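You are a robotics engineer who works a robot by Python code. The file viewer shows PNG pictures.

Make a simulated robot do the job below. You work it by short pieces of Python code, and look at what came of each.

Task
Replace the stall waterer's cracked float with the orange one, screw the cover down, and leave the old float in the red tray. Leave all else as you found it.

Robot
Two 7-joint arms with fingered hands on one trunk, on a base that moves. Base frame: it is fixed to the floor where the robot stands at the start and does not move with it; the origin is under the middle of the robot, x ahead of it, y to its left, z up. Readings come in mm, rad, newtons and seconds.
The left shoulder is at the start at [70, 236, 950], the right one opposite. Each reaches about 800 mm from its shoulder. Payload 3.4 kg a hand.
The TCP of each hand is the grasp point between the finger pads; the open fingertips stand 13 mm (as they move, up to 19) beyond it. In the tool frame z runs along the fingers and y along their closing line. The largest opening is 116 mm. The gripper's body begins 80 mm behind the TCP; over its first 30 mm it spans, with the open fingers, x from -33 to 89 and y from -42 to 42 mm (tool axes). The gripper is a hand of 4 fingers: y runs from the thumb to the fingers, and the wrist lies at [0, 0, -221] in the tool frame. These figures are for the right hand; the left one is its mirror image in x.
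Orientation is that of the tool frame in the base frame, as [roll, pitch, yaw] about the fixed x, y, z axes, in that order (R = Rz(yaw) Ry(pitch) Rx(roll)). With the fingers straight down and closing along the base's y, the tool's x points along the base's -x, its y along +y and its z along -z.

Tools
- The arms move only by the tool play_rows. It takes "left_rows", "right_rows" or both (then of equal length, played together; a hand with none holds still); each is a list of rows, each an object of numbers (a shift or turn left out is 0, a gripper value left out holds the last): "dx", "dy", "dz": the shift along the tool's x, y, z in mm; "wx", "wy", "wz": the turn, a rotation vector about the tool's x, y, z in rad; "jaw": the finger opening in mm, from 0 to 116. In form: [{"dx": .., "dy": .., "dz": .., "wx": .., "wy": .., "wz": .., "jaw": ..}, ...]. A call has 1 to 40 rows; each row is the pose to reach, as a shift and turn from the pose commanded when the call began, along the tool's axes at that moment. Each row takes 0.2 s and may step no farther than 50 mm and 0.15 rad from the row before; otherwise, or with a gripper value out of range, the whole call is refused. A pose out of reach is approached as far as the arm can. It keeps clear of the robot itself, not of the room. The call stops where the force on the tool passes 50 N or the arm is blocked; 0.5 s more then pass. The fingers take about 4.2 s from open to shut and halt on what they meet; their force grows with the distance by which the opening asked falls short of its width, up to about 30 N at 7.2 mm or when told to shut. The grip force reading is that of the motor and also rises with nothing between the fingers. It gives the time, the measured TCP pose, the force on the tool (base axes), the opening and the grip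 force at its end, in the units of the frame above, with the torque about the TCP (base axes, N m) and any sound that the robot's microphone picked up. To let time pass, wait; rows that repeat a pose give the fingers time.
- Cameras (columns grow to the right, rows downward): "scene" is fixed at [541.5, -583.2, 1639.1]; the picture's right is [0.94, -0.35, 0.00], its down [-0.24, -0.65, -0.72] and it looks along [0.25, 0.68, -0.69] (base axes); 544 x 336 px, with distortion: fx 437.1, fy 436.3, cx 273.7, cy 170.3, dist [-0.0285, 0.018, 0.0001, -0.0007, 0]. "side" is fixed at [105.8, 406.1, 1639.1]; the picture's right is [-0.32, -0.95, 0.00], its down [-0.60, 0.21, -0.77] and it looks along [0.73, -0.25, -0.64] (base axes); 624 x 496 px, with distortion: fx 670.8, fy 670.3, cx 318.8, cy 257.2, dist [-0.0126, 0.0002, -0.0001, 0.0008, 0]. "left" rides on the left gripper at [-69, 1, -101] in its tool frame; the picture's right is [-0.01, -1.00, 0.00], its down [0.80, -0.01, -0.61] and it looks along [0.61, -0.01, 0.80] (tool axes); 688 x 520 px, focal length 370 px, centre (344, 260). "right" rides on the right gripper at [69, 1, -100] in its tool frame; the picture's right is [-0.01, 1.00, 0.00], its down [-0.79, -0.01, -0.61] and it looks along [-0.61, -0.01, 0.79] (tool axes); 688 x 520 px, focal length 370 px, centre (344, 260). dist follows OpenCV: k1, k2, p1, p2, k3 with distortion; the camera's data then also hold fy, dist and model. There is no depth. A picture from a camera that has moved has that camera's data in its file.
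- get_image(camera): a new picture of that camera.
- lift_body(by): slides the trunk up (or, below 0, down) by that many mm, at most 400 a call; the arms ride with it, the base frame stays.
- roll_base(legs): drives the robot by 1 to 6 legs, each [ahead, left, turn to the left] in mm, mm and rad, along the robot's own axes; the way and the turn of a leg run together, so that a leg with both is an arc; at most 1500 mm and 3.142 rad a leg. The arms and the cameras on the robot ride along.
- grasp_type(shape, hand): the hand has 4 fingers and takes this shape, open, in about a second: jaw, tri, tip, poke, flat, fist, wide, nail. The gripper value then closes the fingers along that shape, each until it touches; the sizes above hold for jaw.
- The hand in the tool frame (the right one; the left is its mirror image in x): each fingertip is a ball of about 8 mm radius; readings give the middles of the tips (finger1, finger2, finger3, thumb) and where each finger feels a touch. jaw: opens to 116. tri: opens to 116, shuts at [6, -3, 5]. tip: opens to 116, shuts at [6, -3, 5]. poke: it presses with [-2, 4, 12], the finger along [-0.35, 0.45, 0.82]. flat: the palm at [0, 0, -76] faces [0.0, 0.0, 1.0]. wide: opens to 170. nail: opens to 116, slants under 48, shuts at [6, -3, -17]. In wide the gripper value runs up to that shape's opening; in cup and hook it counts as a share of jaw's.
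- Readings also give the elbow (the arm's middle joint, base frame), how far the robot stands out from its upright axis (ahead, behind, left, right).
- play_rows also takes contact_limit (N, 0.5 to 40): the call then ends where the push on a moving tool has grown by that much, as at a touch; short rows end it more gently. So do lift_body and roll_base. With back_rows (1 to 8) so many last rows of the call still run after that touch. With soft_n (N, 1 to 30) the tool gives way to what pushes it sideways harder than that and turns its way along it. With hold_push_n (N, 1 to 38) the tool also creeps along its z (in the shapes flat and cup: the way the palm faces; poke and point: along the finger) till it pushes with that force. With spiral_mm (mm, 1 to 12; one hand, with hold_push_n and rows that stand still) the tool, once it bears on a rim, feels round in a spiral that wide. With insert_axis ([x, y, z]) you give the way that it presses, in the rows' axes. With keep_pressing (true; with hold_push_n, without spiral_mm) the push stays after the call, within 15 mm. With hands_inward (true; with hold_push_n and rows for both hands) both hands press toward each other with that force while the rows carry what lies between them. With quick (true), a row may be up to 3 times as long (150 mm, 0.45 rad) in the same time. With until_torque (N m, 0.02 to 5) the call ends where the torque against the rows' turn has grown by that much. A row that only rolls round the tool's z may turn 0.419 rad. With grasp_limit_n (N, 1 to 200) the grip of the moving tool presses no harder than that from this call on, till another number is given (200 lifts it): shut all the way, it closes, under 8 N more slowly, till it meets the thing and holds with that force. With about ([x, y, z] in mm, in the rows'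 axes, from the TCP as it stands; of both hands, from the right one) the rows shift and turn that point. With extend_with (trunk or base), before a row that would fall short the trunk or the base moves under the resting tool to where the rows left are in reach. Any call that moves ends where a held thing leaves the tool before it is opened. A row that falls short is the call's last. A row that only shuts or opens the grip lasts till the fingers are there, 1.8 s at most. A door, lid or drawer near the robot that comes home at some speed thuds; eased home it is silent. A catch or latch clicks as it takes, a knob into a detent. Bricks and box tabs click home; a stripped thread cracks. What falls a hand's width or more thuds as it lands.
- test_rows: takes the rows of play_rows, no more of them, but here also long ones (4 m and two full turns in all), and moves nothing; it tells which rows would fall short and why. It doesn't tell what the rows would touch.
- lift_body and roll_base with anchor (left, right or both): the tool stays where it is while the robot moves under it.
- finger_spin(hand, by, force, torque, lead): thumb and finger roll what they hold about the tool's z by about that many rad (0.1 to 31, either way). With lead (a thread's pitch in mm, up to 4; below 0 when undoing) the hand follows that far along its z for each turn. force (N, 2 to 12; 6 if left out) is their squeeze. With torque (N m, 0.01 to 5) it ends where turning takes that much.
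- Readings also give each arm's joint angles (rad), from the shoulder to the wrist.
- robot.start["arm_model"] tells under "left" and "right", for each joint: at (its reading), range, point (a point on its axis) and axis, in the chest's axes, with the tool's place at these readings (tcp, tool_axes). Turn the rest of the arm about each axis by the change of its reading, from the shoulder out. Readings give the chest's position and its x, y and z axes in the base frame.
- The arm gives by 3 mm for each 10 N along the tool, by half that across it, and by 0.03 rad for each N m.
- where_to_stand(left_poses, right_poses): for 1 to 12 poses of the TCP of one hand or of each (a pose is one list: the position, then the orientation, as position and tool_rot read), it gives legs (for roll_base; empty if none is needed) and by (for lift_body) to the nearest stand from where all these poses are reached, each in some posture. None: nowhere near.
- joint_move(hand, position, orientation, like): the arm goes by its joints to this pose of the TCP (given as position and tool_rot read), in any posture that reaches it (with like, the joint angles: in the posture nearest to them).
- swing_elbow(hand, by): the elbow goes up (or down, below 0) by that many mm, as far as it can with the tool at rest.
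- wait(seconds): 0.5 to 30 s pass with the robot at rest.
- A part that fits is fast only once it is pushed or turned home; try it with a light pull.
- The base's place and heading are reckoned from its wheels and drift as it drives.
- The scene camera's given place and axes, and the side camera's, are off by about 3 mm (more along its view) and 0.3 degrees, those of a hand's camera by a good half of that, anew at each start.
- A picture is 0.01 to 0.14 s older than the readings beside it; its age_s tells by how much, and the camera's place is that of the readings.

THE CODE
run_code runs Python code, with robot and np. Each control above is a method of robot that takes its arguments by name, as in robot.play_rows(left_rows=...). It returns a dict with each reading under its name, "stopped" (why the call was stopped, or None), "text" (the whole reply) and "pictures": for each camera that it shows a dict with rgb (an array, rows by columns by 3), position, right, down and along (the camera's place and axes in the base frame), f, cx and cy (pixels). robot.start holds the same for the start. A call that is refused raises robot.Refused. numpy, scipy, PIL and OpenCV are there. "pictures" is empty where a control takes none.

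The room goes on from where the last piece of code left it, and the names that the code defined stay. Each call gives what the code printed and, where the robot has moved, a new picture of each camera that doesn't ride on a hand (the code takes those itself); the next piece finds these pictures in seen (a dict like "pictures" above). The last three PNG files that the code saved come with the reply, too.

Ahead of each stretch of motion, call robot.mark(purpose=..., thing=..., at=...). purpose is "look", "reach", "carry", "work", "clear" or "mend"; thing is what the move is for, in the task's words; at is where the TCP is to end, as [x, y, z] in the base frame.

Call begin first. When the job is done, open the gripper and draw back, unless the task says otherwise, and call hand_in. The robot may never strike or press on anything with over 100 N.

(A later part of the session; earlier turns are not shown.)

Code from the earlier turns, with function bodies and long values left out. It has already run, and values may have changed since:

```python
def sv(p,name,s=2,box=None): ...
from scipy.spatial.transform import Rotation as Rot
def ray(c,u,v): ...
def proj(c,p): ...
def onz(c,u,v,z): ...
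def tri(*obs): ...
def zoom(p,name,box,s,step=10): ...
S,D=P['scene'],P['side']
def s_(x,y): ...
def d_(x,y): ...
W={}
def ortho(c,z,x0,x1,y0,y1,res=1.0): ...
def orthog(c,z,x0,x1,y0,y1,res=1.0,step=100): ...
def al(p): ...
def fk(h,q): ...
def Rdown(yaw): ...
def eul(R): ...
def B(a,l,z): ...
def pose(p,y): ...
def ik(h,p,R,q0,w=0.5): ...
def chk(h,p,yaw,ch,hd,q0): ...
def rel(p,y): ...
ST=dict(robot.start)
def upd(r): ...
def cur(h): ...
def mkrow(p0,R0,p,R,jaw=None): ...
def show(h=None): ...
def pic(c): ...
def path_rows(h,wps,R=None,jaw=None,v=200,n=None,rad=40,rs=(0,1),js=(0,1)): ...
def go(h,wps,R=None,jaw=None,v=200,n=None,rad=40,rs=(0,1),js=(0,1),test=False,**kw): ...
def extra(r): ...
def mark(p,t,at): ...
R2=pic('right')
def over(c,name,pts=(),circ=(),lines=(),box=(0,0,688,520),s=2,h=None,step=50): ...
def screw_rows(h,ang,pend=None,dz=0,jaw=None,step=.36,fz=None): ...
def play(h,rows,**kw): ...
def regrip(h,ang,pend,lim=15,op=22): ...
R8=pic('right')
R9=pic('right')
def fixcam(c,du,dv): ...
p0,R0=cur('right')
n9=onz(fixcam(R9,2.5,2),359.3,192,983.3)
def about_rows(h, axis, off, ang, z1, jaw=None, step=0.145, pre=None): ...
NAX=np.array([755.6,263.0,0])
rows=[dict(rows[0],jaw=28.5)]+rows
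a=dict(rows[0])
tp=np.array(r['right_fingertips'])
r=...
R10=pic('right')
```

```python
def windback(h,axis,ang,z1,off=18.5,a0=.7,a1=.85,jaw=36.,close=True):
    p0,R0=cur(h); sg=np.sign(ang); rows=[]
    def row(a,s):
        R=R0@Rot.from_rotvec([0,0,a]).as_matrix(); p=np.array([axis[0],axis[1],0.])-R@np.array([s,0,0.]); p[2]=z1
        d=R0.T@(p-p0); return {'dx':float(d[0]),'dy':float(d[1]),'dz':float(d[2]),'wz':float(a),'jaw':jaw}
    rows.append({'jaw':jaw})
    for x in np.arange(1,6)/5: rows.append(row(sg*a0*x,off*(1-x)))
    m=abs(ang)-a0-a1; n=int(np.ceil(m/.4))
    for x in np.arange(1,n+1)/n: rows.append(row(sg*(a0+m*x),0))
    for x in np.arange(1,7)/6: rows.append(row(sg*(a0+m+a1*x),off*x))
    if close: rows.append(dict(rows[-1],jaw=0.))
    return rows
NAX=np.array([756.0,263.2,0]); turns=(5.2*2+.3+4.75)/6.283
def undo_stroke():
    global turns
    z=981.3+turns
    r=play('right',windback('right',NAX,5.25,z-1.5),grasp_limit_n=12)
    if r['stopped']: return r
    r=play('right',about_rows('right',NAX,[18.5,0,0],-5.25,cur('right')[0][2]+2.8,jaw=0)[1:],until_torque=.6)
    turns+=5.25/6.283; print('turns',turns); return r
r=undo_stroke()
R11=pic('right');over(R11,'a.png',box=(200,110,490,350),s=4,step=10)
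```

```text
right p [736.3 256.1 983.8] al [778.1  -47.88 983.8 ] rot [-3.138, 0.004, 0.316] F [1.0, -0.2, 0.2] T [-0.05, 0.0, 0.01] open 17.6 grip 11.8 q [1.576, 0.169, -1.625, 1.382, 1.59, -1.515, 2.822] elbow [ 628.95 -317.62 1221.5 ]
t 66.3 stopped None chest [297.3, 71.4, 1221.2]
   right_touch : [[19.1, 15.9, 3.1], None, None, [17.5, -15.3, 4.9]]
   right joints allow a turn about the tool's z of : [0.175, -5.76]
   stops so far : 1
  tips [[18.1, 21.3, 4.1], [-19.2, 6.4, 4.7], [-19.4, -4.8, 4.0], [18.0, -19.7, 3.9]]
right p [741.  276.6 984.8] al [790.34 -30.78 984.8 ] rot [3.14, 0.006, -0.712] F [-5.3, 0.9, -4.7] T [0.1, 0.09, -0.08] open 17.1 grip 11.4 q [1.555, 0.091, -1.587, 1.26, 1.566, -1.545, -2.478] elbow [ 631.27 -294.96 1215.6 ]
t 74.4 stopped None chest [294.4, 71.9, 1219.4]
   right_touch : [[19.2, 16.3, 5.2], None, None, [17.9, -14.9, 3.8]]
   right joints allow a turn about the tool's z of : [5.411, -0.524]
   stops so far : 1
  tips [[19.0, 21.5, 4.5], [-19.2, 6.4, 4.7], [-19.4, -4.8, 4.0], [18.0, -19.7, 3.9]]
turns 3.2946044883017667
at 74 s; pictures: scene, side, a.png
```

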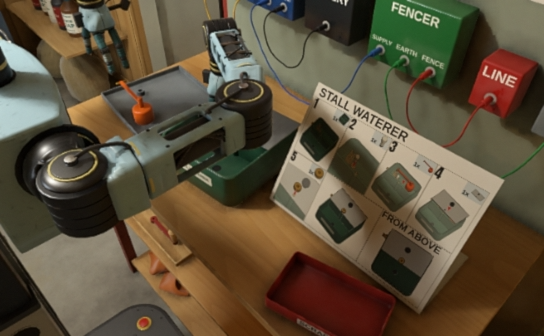

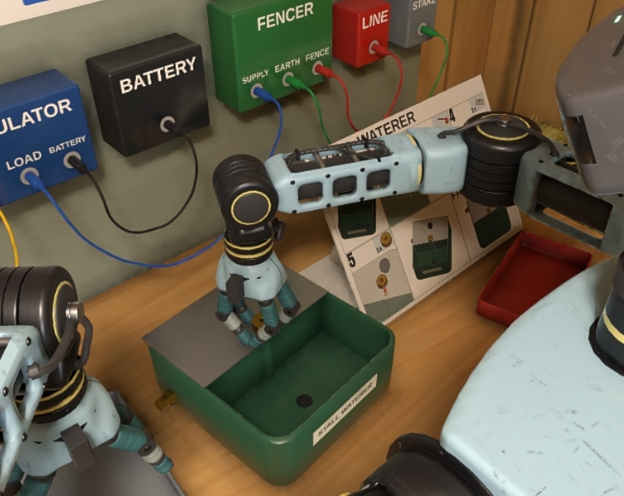

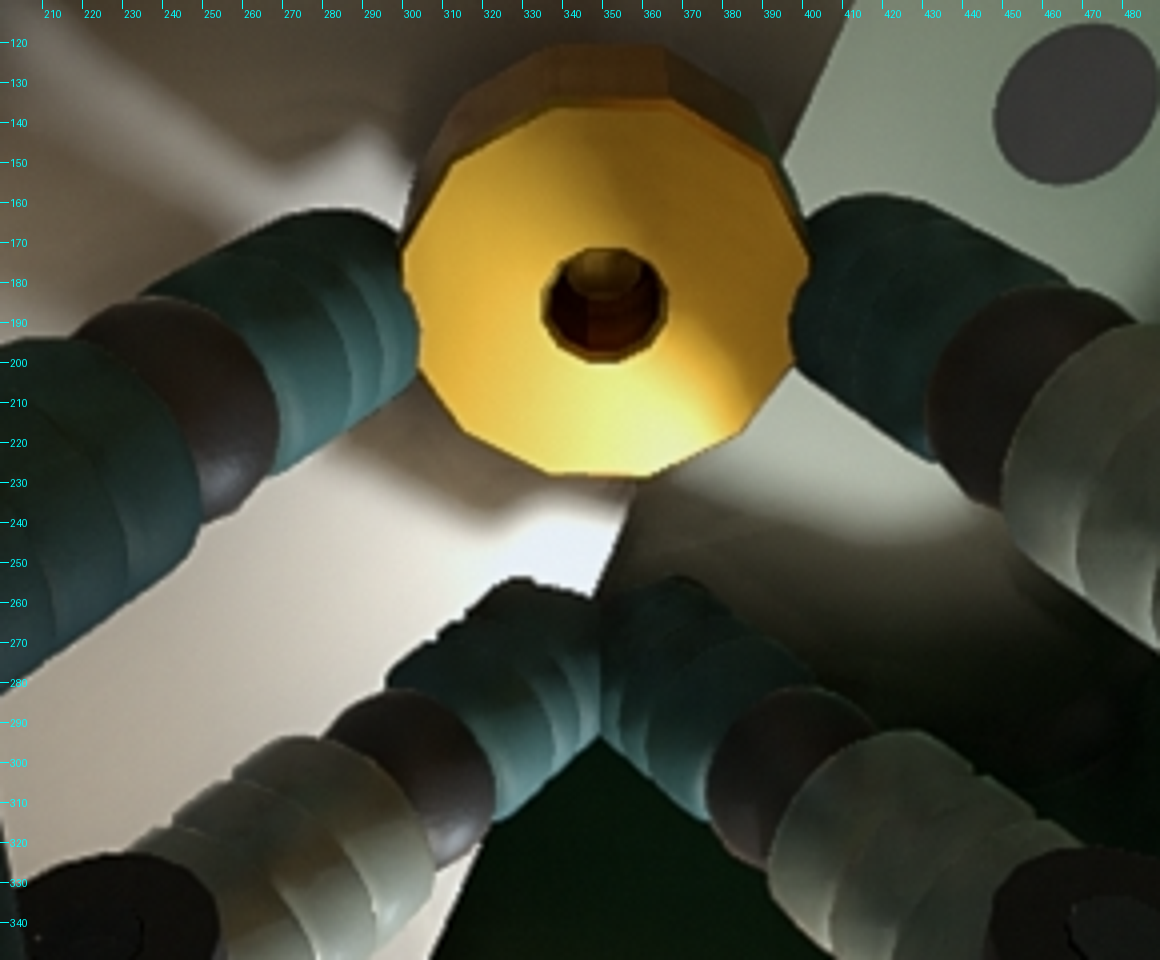

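```python
r=undo_stroke()
R12=pic('right');over(R12,'a.png',box=(200,110,490,350),s=4,step=10)
```

```text
right p [739.2 255.8 986.7] al [780.65 -49.28 986.7 ] rot [-3.14, 0.004, 0.321] F [0.6, -0.2, -0.4] T [0.0, -0.01, 0.01] open 18.8 grip 11.7 q [1.545, 0.171, -1.573, 1.368, 1.552, -1.559, 2.803] elbow [ 630.97 -319.01 1213.7 ]
t 83.7 stopped None chest [295.8, 71.7, 1220.3]
   right_touch : [[19.6, 14.5, 4.5], None, None, [18.1, -17.0, 4.6]]
   right joints allow a turn about the tool's z of : [0.175, -5.76]
   stops so far : 1
  tips [[18.5, 18.9, 4.1], [-18.8, 6.8, 3.6], [-18.6, -2.6, 5.1], [17.9, -21.7, 3.9]]
right p [742.1 274.9 988.1] al [790.7  -32.78 988.1 ] rot [3.14, 0.002, -0.713] F [-2.9, -3.9, -1.0] T [-0.04, 0.06, -0.08] open 17.7 grip 11.8 q [1.541, 0.091, -1.562, 1.257, 1.543, -1.566, -2.478] elbow [ 632.5  -295.15 1212.3 ]
t 91.9 stopped None chest [294.8, 71.2, 1220.7]
   right_touch : [[18.6, 15.9, 4.2], None, None, [18.3, -14.5, 4.2]]
   right joints allow a turn about the tool's z of : [5.411, -0.524]
   stops so far : 1
  tips [[19.1, 20.9, 3.6], [-19.2, 7.0, 5.1], [-19.1, -4.6, 5.1], [17.7, -21.0, 3.8]]
turns 4.130192583160911
at 92 s; pictures: scene, side, a.png
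```

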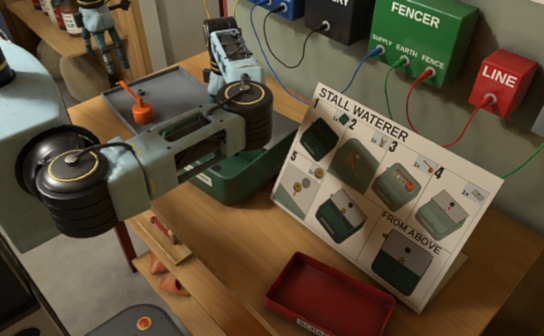

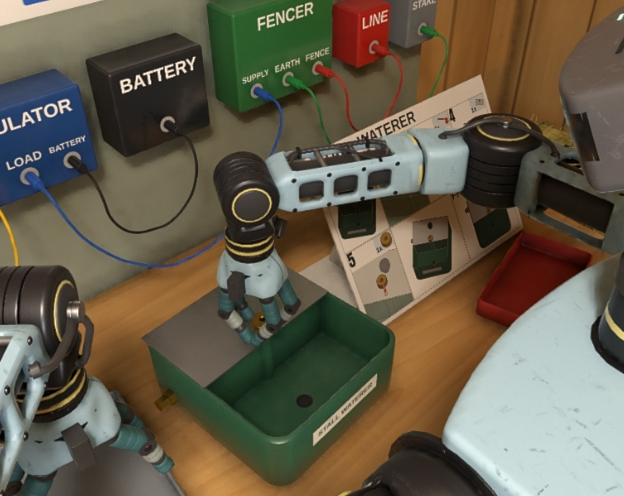

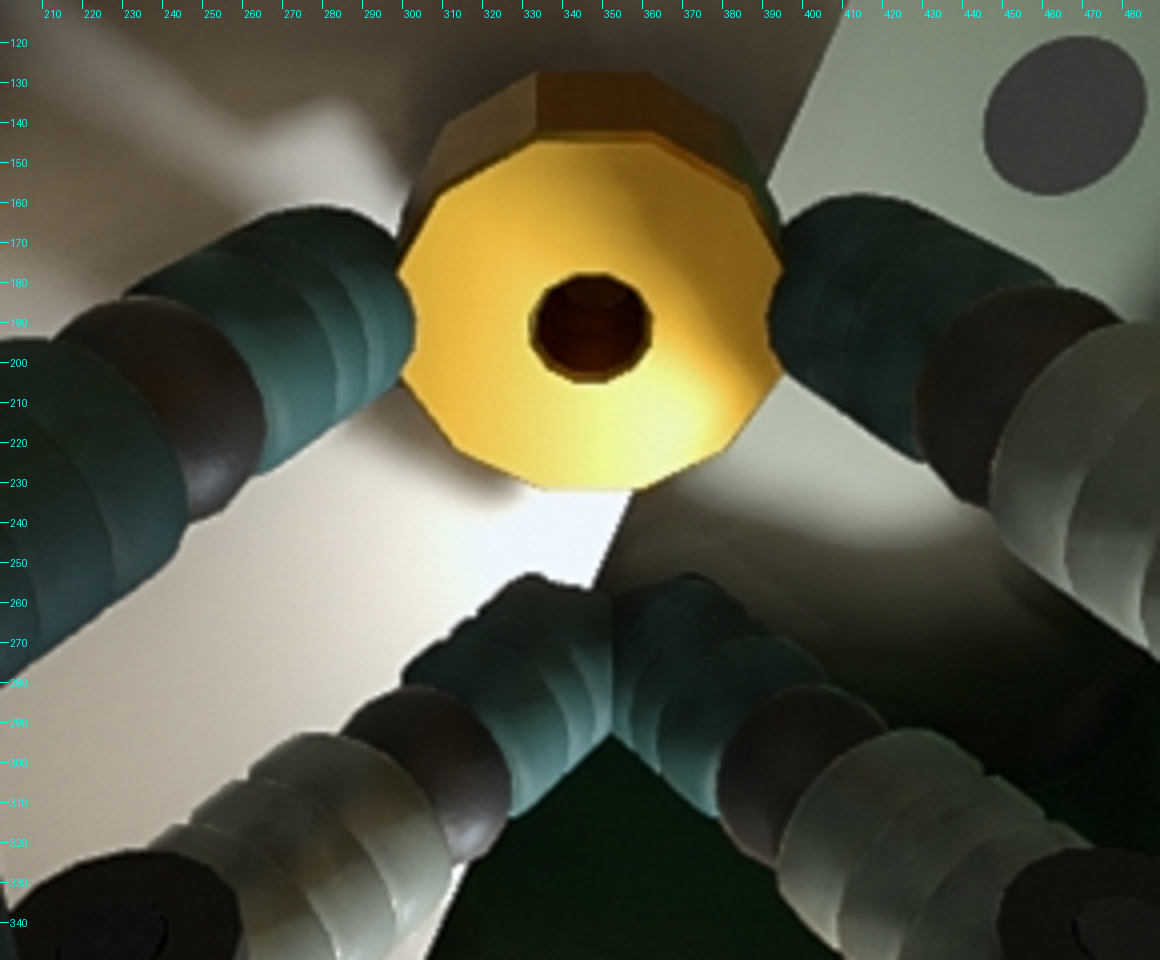

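```python
p0,R0=cur('right'); NUT_OFF=(p0.copy(),R0.copy())
mark('carry',"cover's nut",p0+[0,0,22])
r=go('right',[p0+[-.7,-.9,3],p0+[-.7,-.9,22]],n=8,contact_limit=7)
R13=pic('right');over(R13,'a.png',box=(200,110,490,350),s=4,step=10)
```

```text
right p [ 741.7  275.4 1010.9] al [ 790.53  -32.16 1010.9 ] rot [-3.141, 0.004, -0.713] F [-0.3, -0.2, -0.1] T [0.03, -0.01, 0.01] open 18.9 grip 12.9 q [1.578, 0.096, -1.55, 1.267, 1.573, -1.588, -2.471] elbow [ 633.7  -300.31 1224.9 ]
t 94.2 stopped None chest [295.6, 70.6, 1223.6]
   right_touch : [[18.6, 14.5, 3.8], None, None, [18.6, -16.6, 3.3]]
   right joints allow a turn about the tool's z of : [5.411, -0.524]
   stops so far : 1
at 94 s; pictures: scene, side, a.png
```

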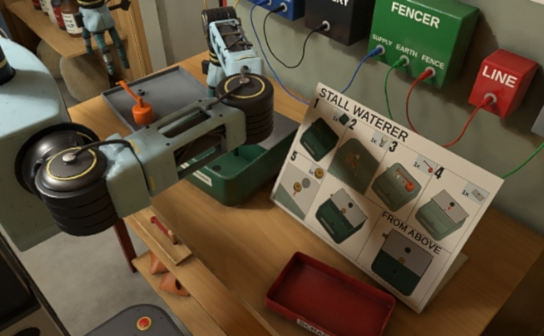

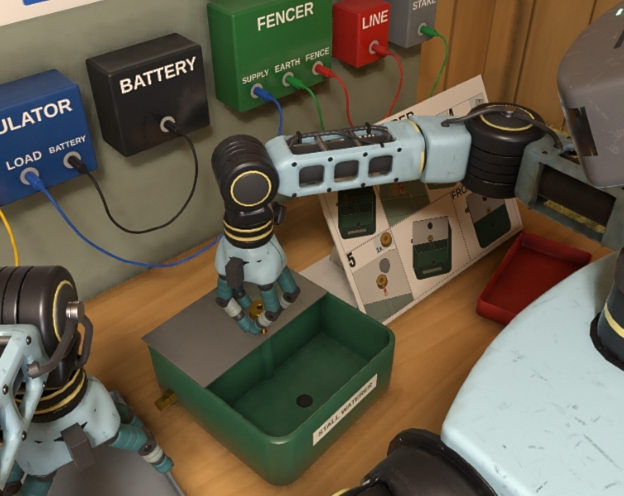

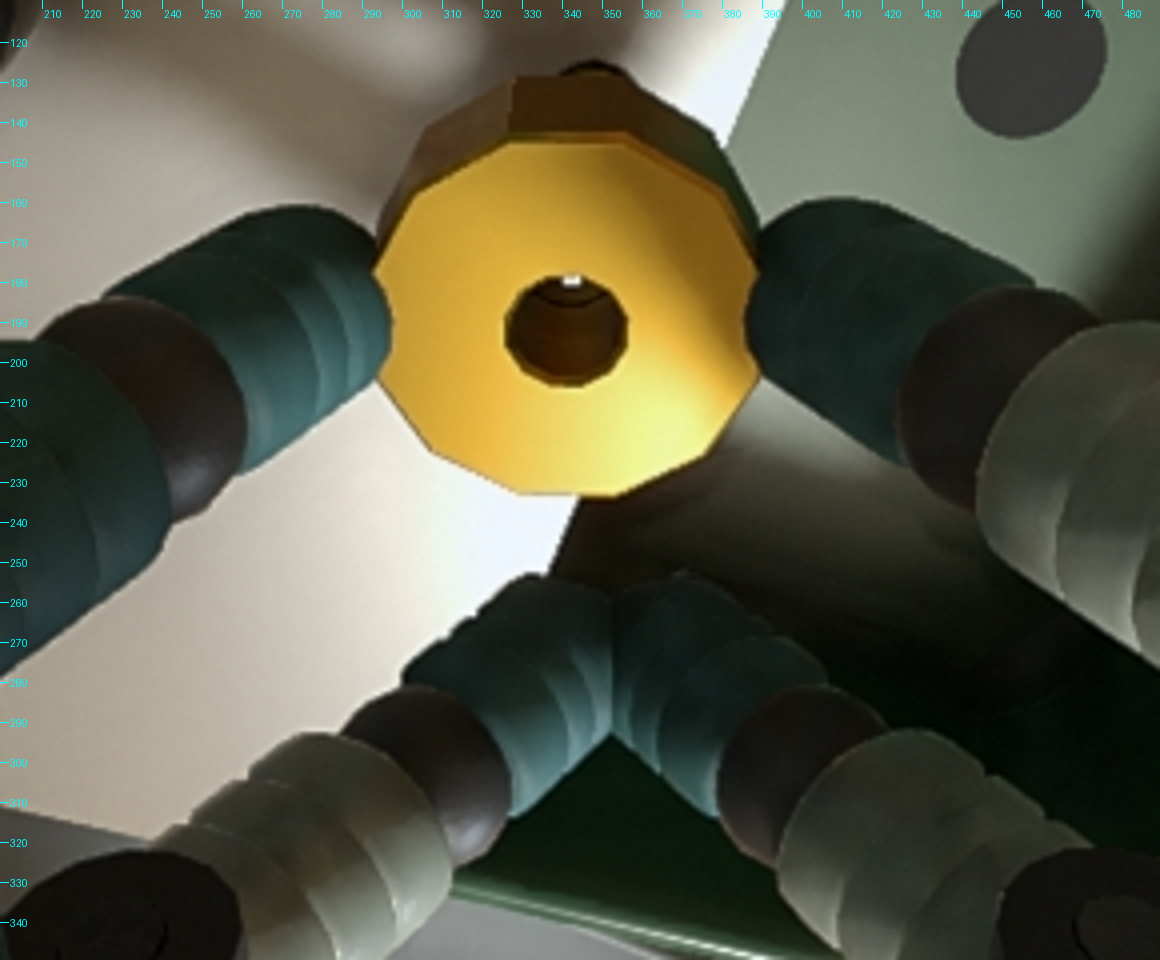

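```python
p0,R0=cur('right')
tg=B(650,-285,895)
mark('carry',"cover's nut",B(650,-285,883))
Rn=Rdown(112.7)
go('right',[B(655,-275,1022),tg],Rn,v=230,rad=70,test=True)
r=go('right',[B(655,-275,1022),tg],Rn,v=230,rad=70)
if not r['stopped']:
    p0,R0=cur('right')
    r=go('right',[[p0[0],p0[1],876]],n=10,contact_limit=2.5)
R14=pic('right');over(R14,'a.png')
```

```text
11 every row is in reach
right fingertips at the last pose, as now bent (base frame): [[699.0, -37.0, 891.0], [696.0, 3.0, 890.0], [706.0, 7.0, 890.0], [738.0, -20.0, 891.0]]
right p [710.7 -10.7 895.4] al [ 651.52 -284.13  895.4 ] rot [3.14, -0.006, -1.176] F [-0.2, 0.0, -0.1] T [0.03, 0.0, -0.01] open 18.0 grip 12.4 q [1.368, 1.141, -1.705, 2.227, 1.302, -1.377, -2.063] elbow [ 484.54 -532.76 1187.  ]
t 97.9 stopped None chest [295.8, 70.3, 1215.7]
   right_touch : [[19.1, 14.4, 4.6], None, None, [17.5, -17.6, 3.6]]
   right joints allow a turn about the tool's z of : [5.061, -0.873]
   stops so far : 1
right p [710.4 -12.5 879.6] al [ 650.55 -285.68  879.6 ] rot [3.14, -0.007, -1.174] F [-0.3, 0.8, -0.4] T [0.0, -0.03, 0.0] open 17.9 grip 11.5 q [1.356, 1.127, -1.756, 2.201, 1.262, -1.33, -2.059] elbow [ 488.02 -527.28 1185.4 ]
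t 100.4 stopped stopped in row 10 (right hand): the force on the tool changed by as much as was asked; the commanded pose now lies on the row's line, as far along as the tool got chest [295.8, 70.4, 1220.1]
   right_touch : [[18.6, 13.8, 4.7], None, None, [18.3, -17.4, 4.0]]
   right joints allow a turn about the tool's z of : [5.061, -0.873]
   stops so far : 1
   stopped in row 10 (right hand) : the force on the tool changed by as much as was asked; the commanded pose now lies on the row's line, as far along as the tool got
at 100 s; pictures: scene, side, a.png
```

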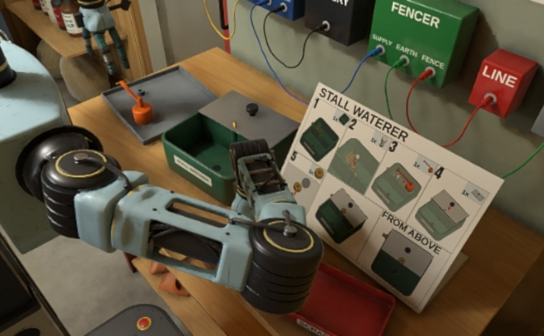

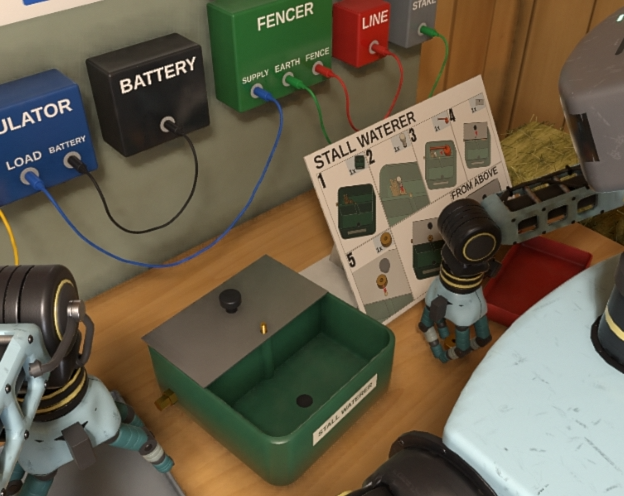

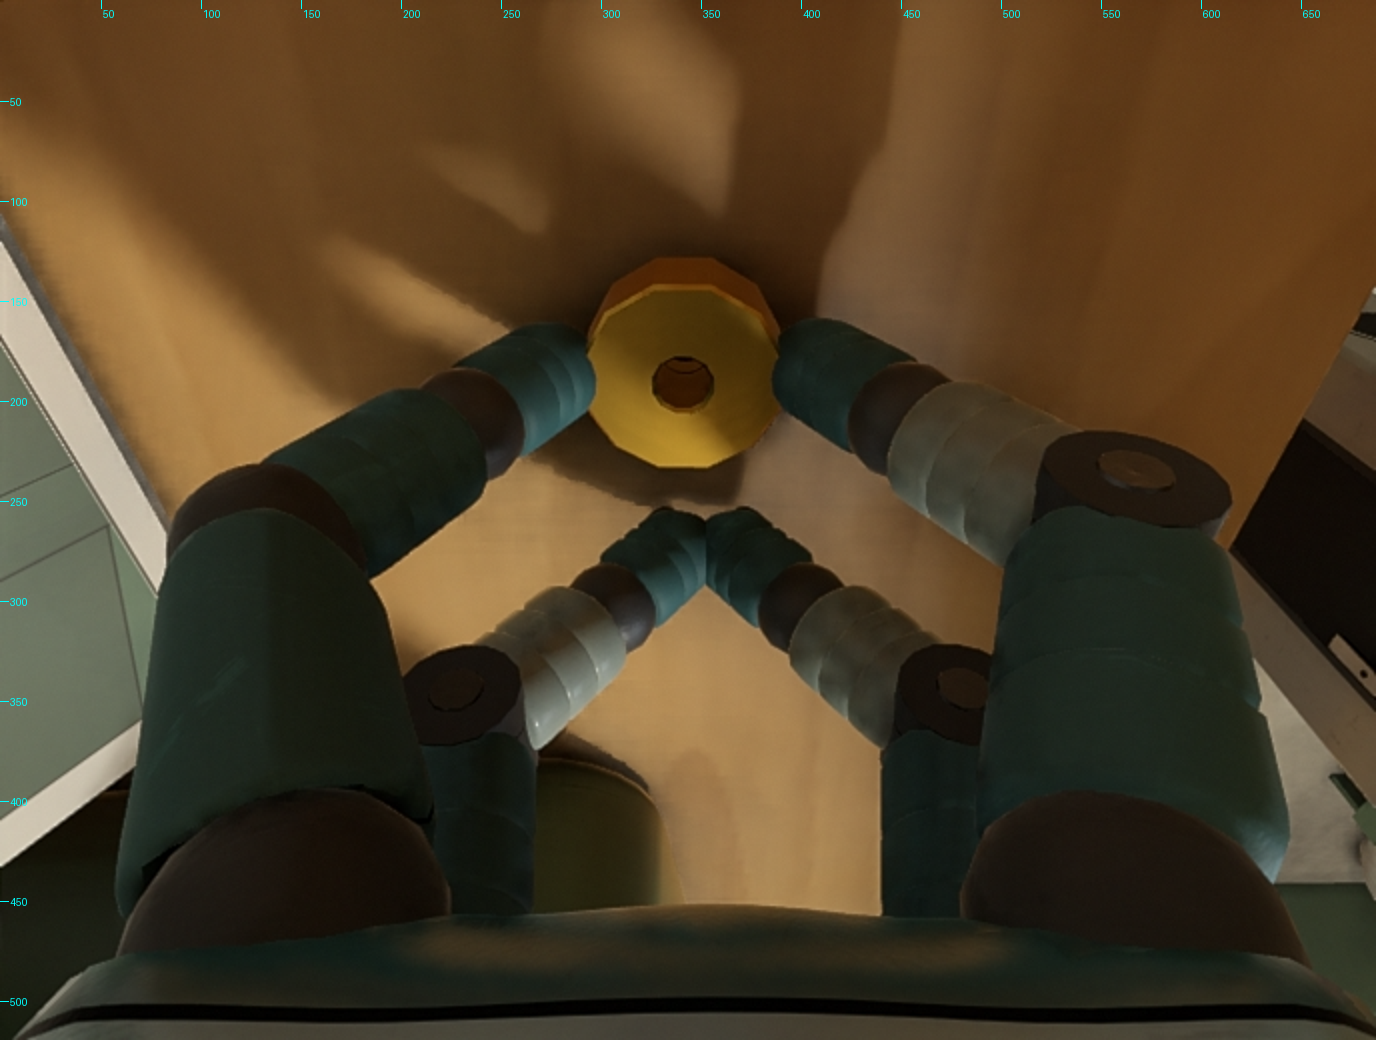

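```python
p0,R0=cur('right'); NUT_SET=(p0.copy(),R0.copy())
tg=B(665,-275,1040)
mark('clear',"cover's nut",tg)
rows=[{'jaw':40.}]+path_rows('right',[p0+[0,0,50],tg],R0,v=220)
r=play('right',rows)
R15=pic('right');over(R15,'a.png')
ch=np.array(ST['chest position']);hd=20.4
TR={k:onz(S,90+x/6-.5,55+y/6-.5,878) for k,(x,y) in {'FL':(64,232),'FR':(322,527),'BL':(537,62)}.items()};TR['BR']=W['trayfarR']
for k in TR: print(k,TR[k],al(TR[k]))
q=np.array([1.6,.5,1.65,1.5,-1.65,1.5,0.])
for p,y in [(B(700,150,1080),-30),(B(866,-22,1040),-60.5),(B(866,-22,985),-60.5),(B(850,320,890),-73),(B(700,300,940),-73),(B(865,-70,940),-60.5)]: q=chk('left',p,y,ch,hd,q)
q=np.array([1.6,.5,-1.65,1.5,1.65,-1.5,0.])
for p,y in [(B(700,150,1080),-30),(B(866,-22,1040),-60.5),(B(866,-22,985),-60.5),(B(850,320,890),-73),(B(700,300,940),-73),(B(865,-70,940),-60.5)]: q=chk('left',p,y,ch,hd,q)
go('left',[B(866,-22,1040)],Rdown(-60.5),test=True)
```

```text
right p [ 717.2    2.4 1041.8] al [ 662.57 -274.56 1041.8 ] rot [3.139, 0.002, -1.177] F [-0.3, 1.3, -0.2] T [0.0, 0.01, 0.02] open 40.2 grip 0.0 q [1.614, 1.119, -1.464, 2.231, 1.676, -1.674, -2.061] elbow [ 495.76 -526.93 1228.  ]
t 102.8 stopped None chest [295.7, 70.5, 1220.1]
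   right joints allow a turn about the tool's z of : [5.061, -0.873]
   stops so far : 1
  tips [[19.8, 28.1, 4.2], [-18.4, 28.3, 5.2], [-19.2, -28.1, 5.5], [18.0, -28.0, 4.2]]
FL [433.34 676.05 878.  ] [660.66 456.45 878.  ]
FR [524.94 388.65 878.  ] [634.26 155.97 878.  ]
BL [697.4  759.27 878.  ] [936.39 431.32 878.  ]
BR [784.77 485.76 879.24] [911.43 145.28 879.24]
left [ 700.  150. 1080.] -30 q [ 2.61 -0.37  2.54  1.92 -2.36 -1.22 -0.16] err 100.7 elbow [ 525.61   92.73 1433.88]
left [ 866.  -22. 1040.] -60.5 q [ 1.68 -0.37  2.54  0.06 -2.5  -1.69  0.49] err 38.1 elbow [ 635.64   88.54 1225.34]
left [866. -22. 985.] -60.5 q [ 1.57 -0.37  2.54  0.06 -2.53 -1.6   0.49] err 39.2 elbow [ 634.66   88.61 1197.29]
left [850. 320. 890.] -73 q [ 1.89 -0.05  2.54  1.23 -2.36 -0.9  -0.79] err 0.0 elbow [ 644.74  175.99 1284.87]
left [700. 300. 940.] -73 q [ 2.29 -0.26  2.54  2.06 -2.09 -0.72 -1.25] err 0.0 elbow [ 591.28  118.52 1380.98]
left [865. -70. 940.] -60.5 q [ 1.48 -0.37  2.54  0.06 -2.49 -1.48  0.49] err 43.7 elbow [ 631.63   88.75 1174.56]
left [ 700.  150. 1080.] -30 q [ 1.85  1.08 -1.61  2.12  1.79 -1.68  1.74] err 0.0 elbow [ 535.58  404.02 1263.24]
left [ 866.  -22. 1040.] -60.5 q [ 1.7   0.18 -1.65  1.02  1.71 -1.59  1.  ] err 0.0 elbow [ 650.36  193.45 1252.92]
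left [866. -22. 985.] -60.5 q [ 1.61  0.18 -1.69  1.04  1.66 -1.49  1.  ] err 0.0 elbow [ 652.14  194.3  1227.97]
left [850. 320. 890.] -73 q [ 1.47  0.96 -1.78  1.24  1.61 -1.28  0.22] err 0.0 elbow [ 564.46  383.42 1197.48]
left [700. 300. 940.] -73 q [ 1.54  1.48 -1.74  2.06  1.48 -1.4   0.52] err 0.0 elbow [ 440.41  450.75 1214.86]
left [865. -70. 940.] -60.5 q [ 1.49 -0.01 -1.65  0.82  1.56 -1.46  0.99] err 0.0 elbow [ 648.19  141.68 1195.74]
13 left hand would fall short: row 9, 10, 11, 12, 13 (row 9: joint 1, 2 at its end (1 is at the shoulder); short by 17.0 mm and 0.07 rad; another posture of the arm reaches the last pose; with extend_with the robot looks for a place from which the rows are in reach)
left fingertips at the last pose, as now bent (base frame): [[873.0, 329.0, 1036.0], [854.0, 362.0, 1036.0], [739.0, 297.0, 1036.0], [758.0, 264.0, 1036.0]]
at 103 s; pictures: scene, side, a.png
```

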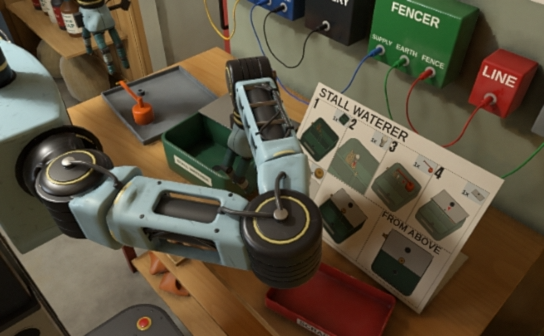

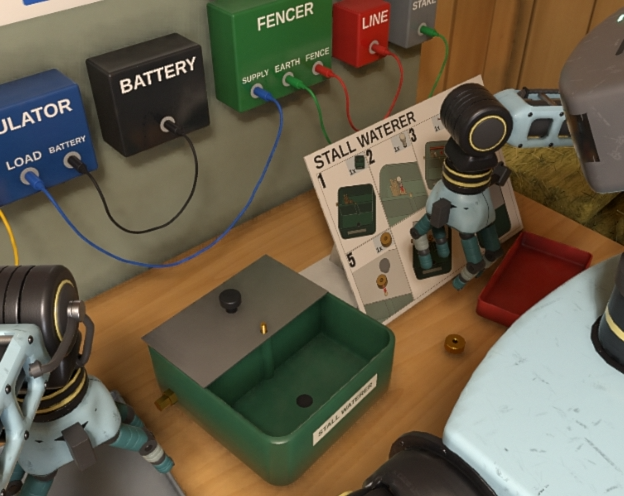

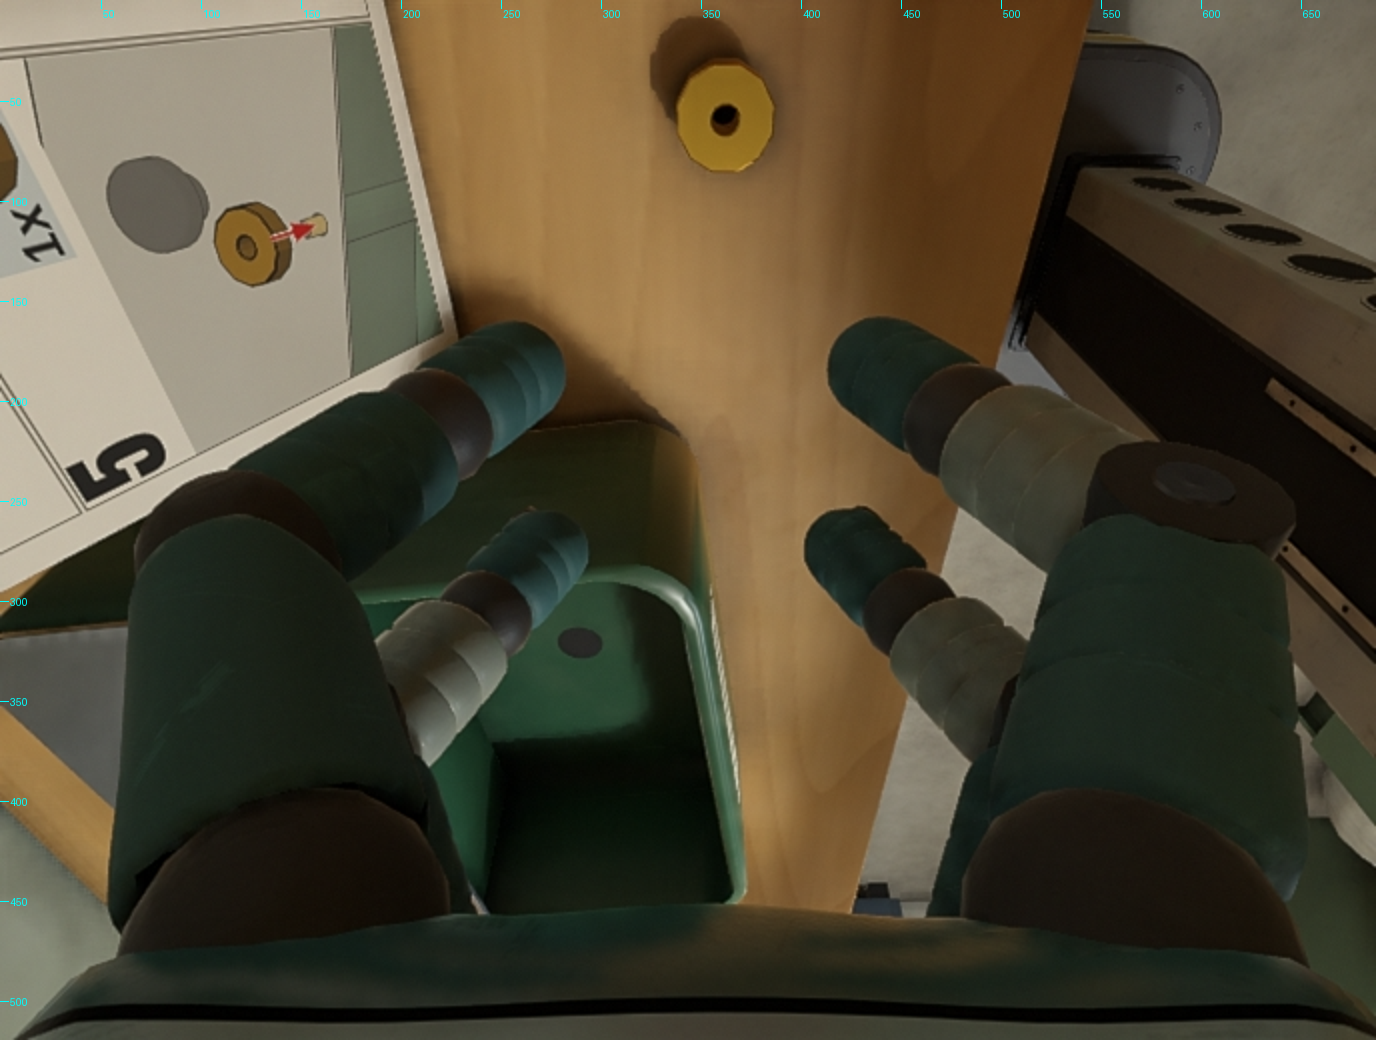

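```python
Rc_=Rot.from_euler('z',hd,degrees=True).as_matrix()
q0=np.array(ST['left_joint angles'])
for p,y in [(B(866,-22,1050),-60.5),(B(800,90,1080),-40),(B(720,200,1090),-10)]:
    q1=chk('left',p,y,ch,hd,np.array([1.6,.6,-1.55,1.5,-1.43,1.59,-2.]))
    for t in np.linspace(0,1,7):
        pp,RR,pt=fk('left',q0+(q1-q0)*t); print('   ',al(Rc_@pp+ch),'z',Rc_@RR[:,2],'wrist',al(Rc_@pt[5]+ch),'el',al(Rc_@pt[3]+ch))
print('battery',[al(tri(a,b)[0]) for a,b in [((S,326,25),(D,167,124)),((S,380,50),(D,258,91)),((S,283,7),(D,72,159)),((S,349,45),(D,125,157))]])
```

```text
left [ 866.  -22. 1050.] -60.5 q [ 1.67  0.18 -1.58  1.01 -1.49  1.64 -2.14] err 0.0 elbow [ 650.77  192.71 1249.5 ]
    [ 646.59  263.15 1092.82] z [ 0.  0. -1.] wrist [ 645.93  263.01 1314.22] el [ 396.59  438.33 1321.23]
    [ 694.52  270.7  1078.01] z [ 0.15 -0.23 -0.96] wrist [ 682.47  330.2  1290.92] el [ 408.61  455.42 1243.17]
    [ 742.38  240.75 1048.79] z [ 0.21 -0.41 -0.89] wrist [ 735.15  343.16 1244.95] el [ 454.88  443.77 1179.45]
    [ 785.68  173.29 1024.34] z [ 0.16 -0.52 -0.84] wrist [ 798.2   293.48 1209.85] el [ 521.64  405.51 1147.23]
    [ 816.38   90.24 1014.25] z [ 0.05 -0.5  -0.86] wrist [ 849.83  197.41 1205.07] el [ 588.63  345.91 1153.26]
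    [ 838.43   19.92 1019.8 ] z [-0.03 -0.33 -0.94] wrist [ 872.94   83.86 1228.94] el [ 636.06  272.29 1192.27]
    [ 866.  -22. 1050.] z [ 0. -0. -1.] wrist [ 866.09  -22.04 1271.4 ] el [ 650.77  192.71 1249.5 ]
left [ 800.   90. 1080.] -40 q [ 1.73  0.68 -1.54  1.62 -1.44  1.7  -1.68] err 0.0 elbow [ 610.17  324.63 1258.6 ]
    [ 646.59  263.15 1092.82] z [ 0.  0. -1.] wrist [ 645.93  263.01 1314.22] el [ 396.59  438.33 1321.23]
    [ 671.21  268.16 1083.67] z [ 0.1  -0.15 -0.98] wrist [ 663.25  307.85 1301.34] el [ 398.18  453.86 1264.15]
    [ 699.02  248.32 1069.21] z [ 0.15 -0.28 -0.95] wrist [ 692.42  318.96 1278.93] el [ 426.4   453.68 1215.34]
    [ 727.99  207.73 1058.86] z [ 0.14 -0.36 -0.92] wrist [ 730.99  293.34 1263.02] el [ 473.91  438.41 1186.7 ]
    [ 753.7   158.15 1056.77] z [ 0.08 -0.35 -0.93] wrist [ 767.87  237.36 1263.03] el [ 528.89  409.91 1185.09]
    [ 775.89  114.66 1062.96] z [ 0.02 -0.23 -0.97] wrist [ 792.03  164.31 1278.12] el [ 578.11  370.92 1210.93]
    [ 800.   90. 1080.] z [-0. -0. -1.] wrist [ 800.08   89.98 1301.4 ] el [ 610.17  324.63 1258.6 ]
left [ 720.  200. 1090.] -10 q [ 1.75  1.17 -1.49  2.03 -1.39  1.77 -1.22] err 0.0 elbow [ 517.1   418.45 1247.79]
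    [ 646.59  263.15 1092.82] z [ 0.  0. -1.] wrist [ 645.93  263.01 1314.22] el [ 396.59  438.33 1321.23]
    [ 653.09  272.91 1088.29] z [ 0.06 -0.08 -1.  ] wrist [ 648.4   293.66 1308.67] el [ 388.1   450.5  1283.98]
    [ 662.88  266.98 1080.68] z [ 0.09 -0.15 -0.98] wrist [ 657.83  305.5  1298.64] el [ 397.21  455.89 1249.43]
    [ 675.9   249.72 1074.95] z [ 0.09 -0.2  -0.98] wrist [ 673.96  298.06 1291.  ] el [ 420.88  454.64 1224.73]
    [ 690.36  227.82 1073.97] z [ 0.07 -0.2  -0.98] wrist [ 692.8   274.08 1290.47] el [ 453.51  447.33 1215.08]
    [ 704.99  208.89 1078.68] z [ 0.03 -0.13 -0.99] wrist [ 709.27  238.99 1297.99] el [ 488.02  434.9  1222.96]
    [ 720.  200. 1090.] z [-0. -0. -1.] wrist [ 720.05  200.   1311.4 ] el [ 517.1   418.45 1247.79]
battery [array([1068.18,  -86.69, 1157.83]), array([1064.84, -253.65, 1157.78]), array([1066.66,   63.79, 1157.89]), array([1199.  ,  -67.39, 1050.03])]
at 103 s; pictures: none, as the robot has not moved
```

```python
WY=29.5; U=np.array([np.cos(np.radians(WY)),np.sin(np.radians(WY)),0]); V=np.array([-U[1],U[0],0])
KN=onz(fixcam(R2,2.5,2),337.3,308,989.0);print(KN,(KN-NAX)@U,(KN-NAX)@V)
Rk=Rdown(WY-90); tk=KN-Rk@np.array([-18.8,0,0]); tk[2]=1025
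mark('reach',"cover's knob",[tk[0],tk[1],986])
r=upd(robot.joint_move(hand='left',position=[float(x) for x in B(720,200,1090)],orientation=[float(x) for x in eul(Rdown(-12))],like=[1.75,1.17,-1.49,2.03,-1.39,1.77,-1.25])); show('left')
L2=pic('left');over(L2,'a.png')
if not r['stopped']:
    go('left',[tk+[-25,25,20],tk],Rk,jaw=44,test=True)
    r=go('left',[tk+[-25,25,20],tk],Rk,jaw=44)
    L3=pic('left');over(L3,'b.png',circ=[(KN,15.3)],pts=[NAX+[0,0,962.5],NAX+[0,0,979]],h='left')
```

```text
[811.53 294.53 989.  ] 63.75861728917575 -0.07202617105990436
left p [ 587.4  462.5 1090.5] al [ 720.38  199.99 1090.5 ] rot [3.14, -0.003, 2.933] F [-0.4, 0.3, 0.0] T [-0.01, 0.0, 0.0] open 116.1 grip 0.0 q [1.438, 1.143, -1.133, 2.042, -1.478, 1.88, -1.234] elbow [ 524.68  414.97 1216.1 ]
t 106.1 stopped None chest [297.3, 69.7, 1223.7]
14 every row is in reach
left fingertips at the last pose, as now bent (base frame): [[869.0, 326.0, 1021.0], [850.0, 359.0, 1020.0], [735.0, 295.0, 1020.0], [754.0, 261.0, 1020.0]]
left p [ 801.5  309.4 1025.6] al [ 858.81  -23.87 1025.6 ] rot [-3.141, 0.003, 2.082] F [-0.6, 0.2, -0.9] T [0.02, -0.02, 0.01] open 43.0 grip 0.0 q [1.532, 0.216, -1.419, 1.11, -1.667, 1.677, -2.098] elbow [ 651.96  202.27 1215.9 ]
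t 110.1 stopped None chest [296.3, 70.1, 1222.8]
   left joints allow a turn about the tool's z of : [0.873, -5.061]
   stops so far : 1
at 110 s; pictures: scene, side, a.png, b.png
```

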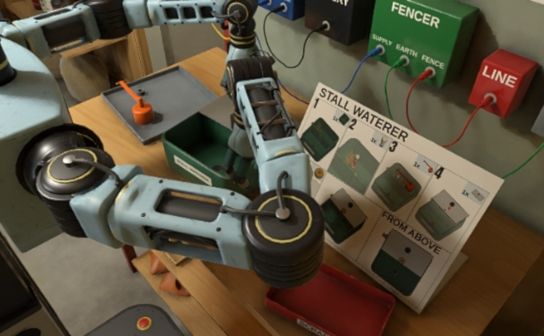

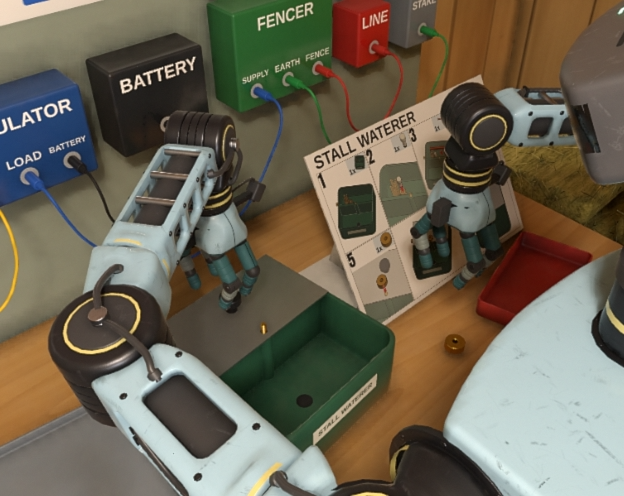

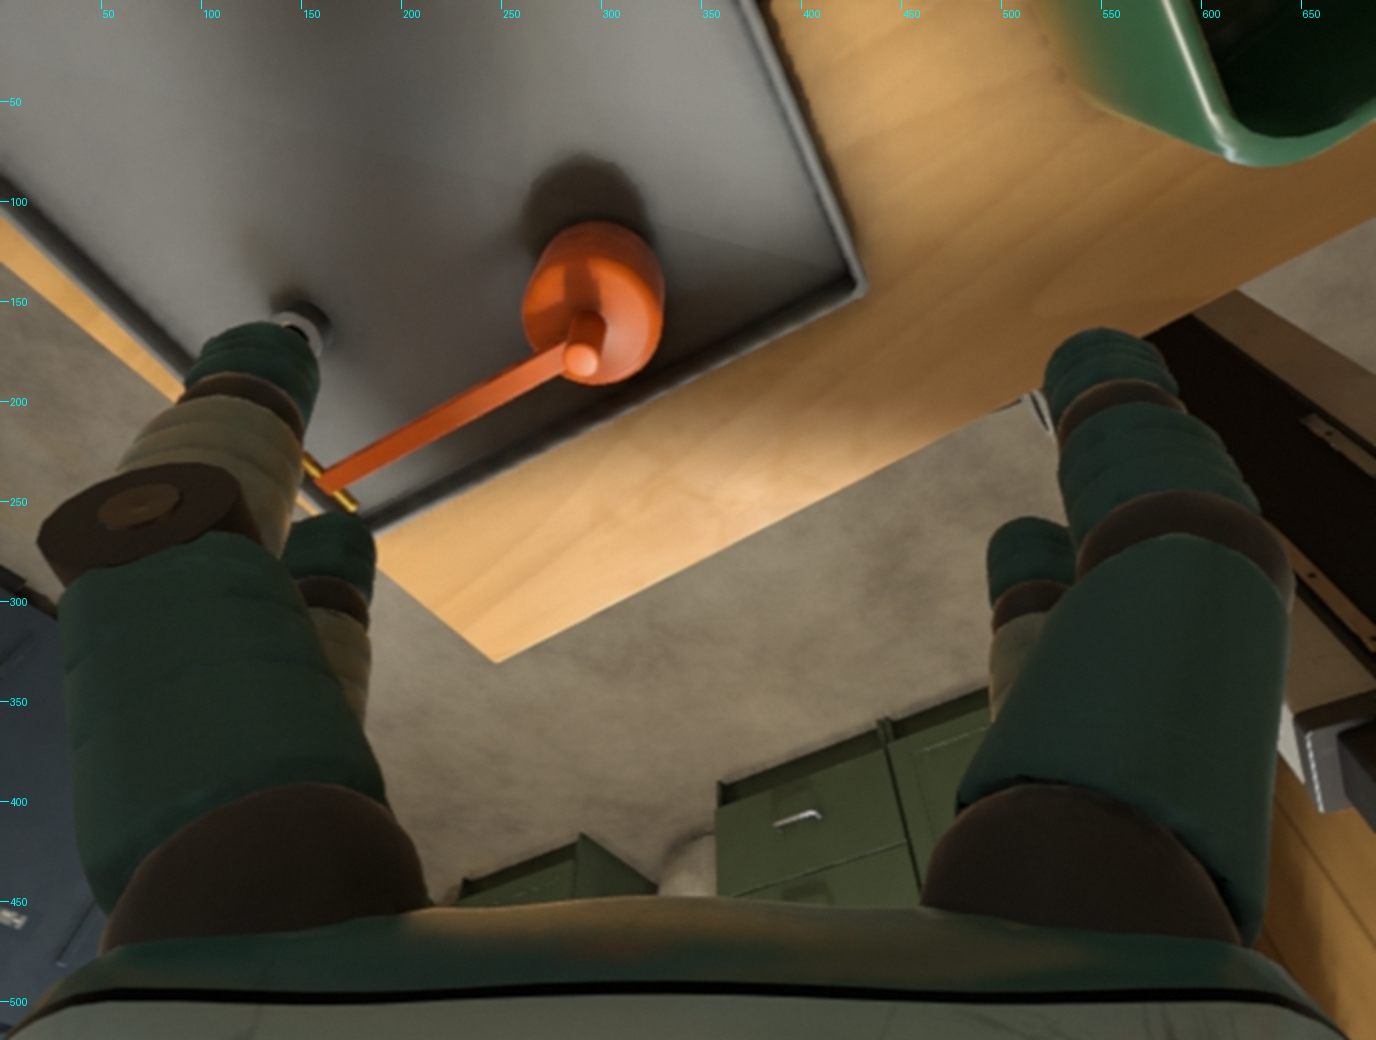

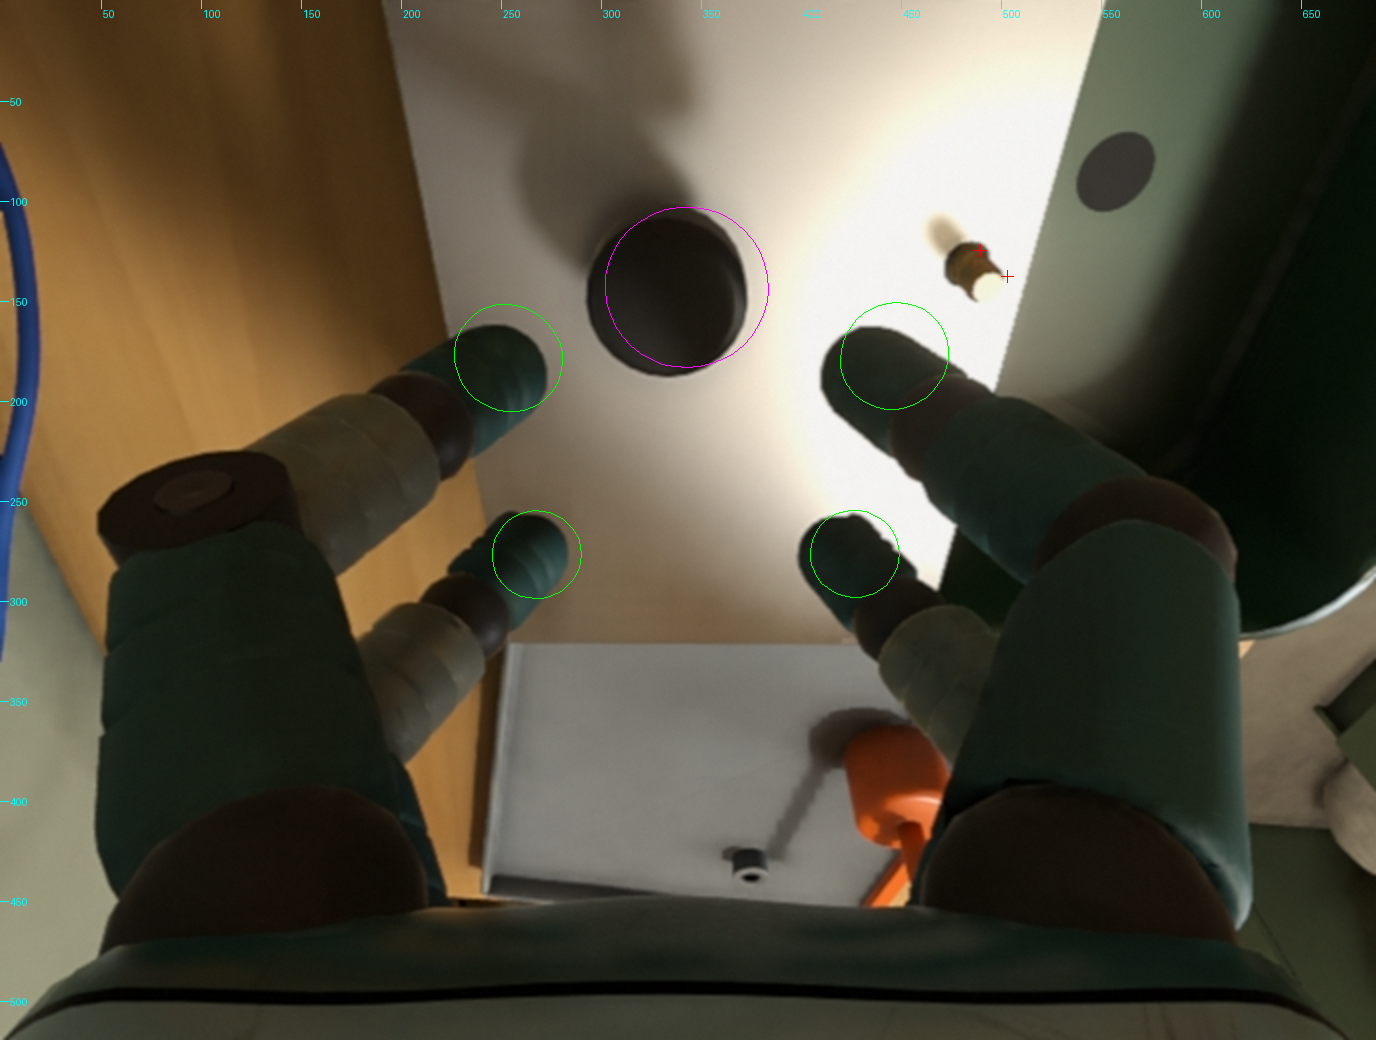

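```python
FL=lambda c:fixcam(c,-5.5,2.5); FR=lambda c:fixcam(c,3,2)
k3=onz(FL(L3),333,149,988.5);print(k3,onz(FL(L3),493.5,143.5,979),onz(FL(L3),483,132,962.5))
tk=k3-Rk@np.array([-18.6,0,0]); tk[2]=986
r=go('left',[tk],Rk,v=70)
L4=pic('left');over(FL(L4),'a.png',circ=[(k3,15.3)],pts=[NAX+[0,0,962.5],NAX+[0,0,979]],h='left')
```

```text
[812.76 295.77 988.5 ] [756.51 264.95 979.  ] [755.16 265.04 962.5 ]
left p [803.4 310.5 984.9] al [860.99 -23.59 984.9 ] rot [3.14, -0.002, 2.09] F [-0.4, -0.1, -0.4] T [-0.02, -0.01, -0.02] open 43.0 grip 0.1 q [1.473, 0.213, -1.457, 1.1, -1.703, 1.609, -2.098] elbow [ 652.21  202.6  1198.  ]
t 111.5 stopped None chest [296.4, 70.0, 1222.8]
   left joints allow a turn about the tool's z of : [0.873, -5.411]
   stops so far : 1
at 112 s; pictures: scene, side, a.png
```

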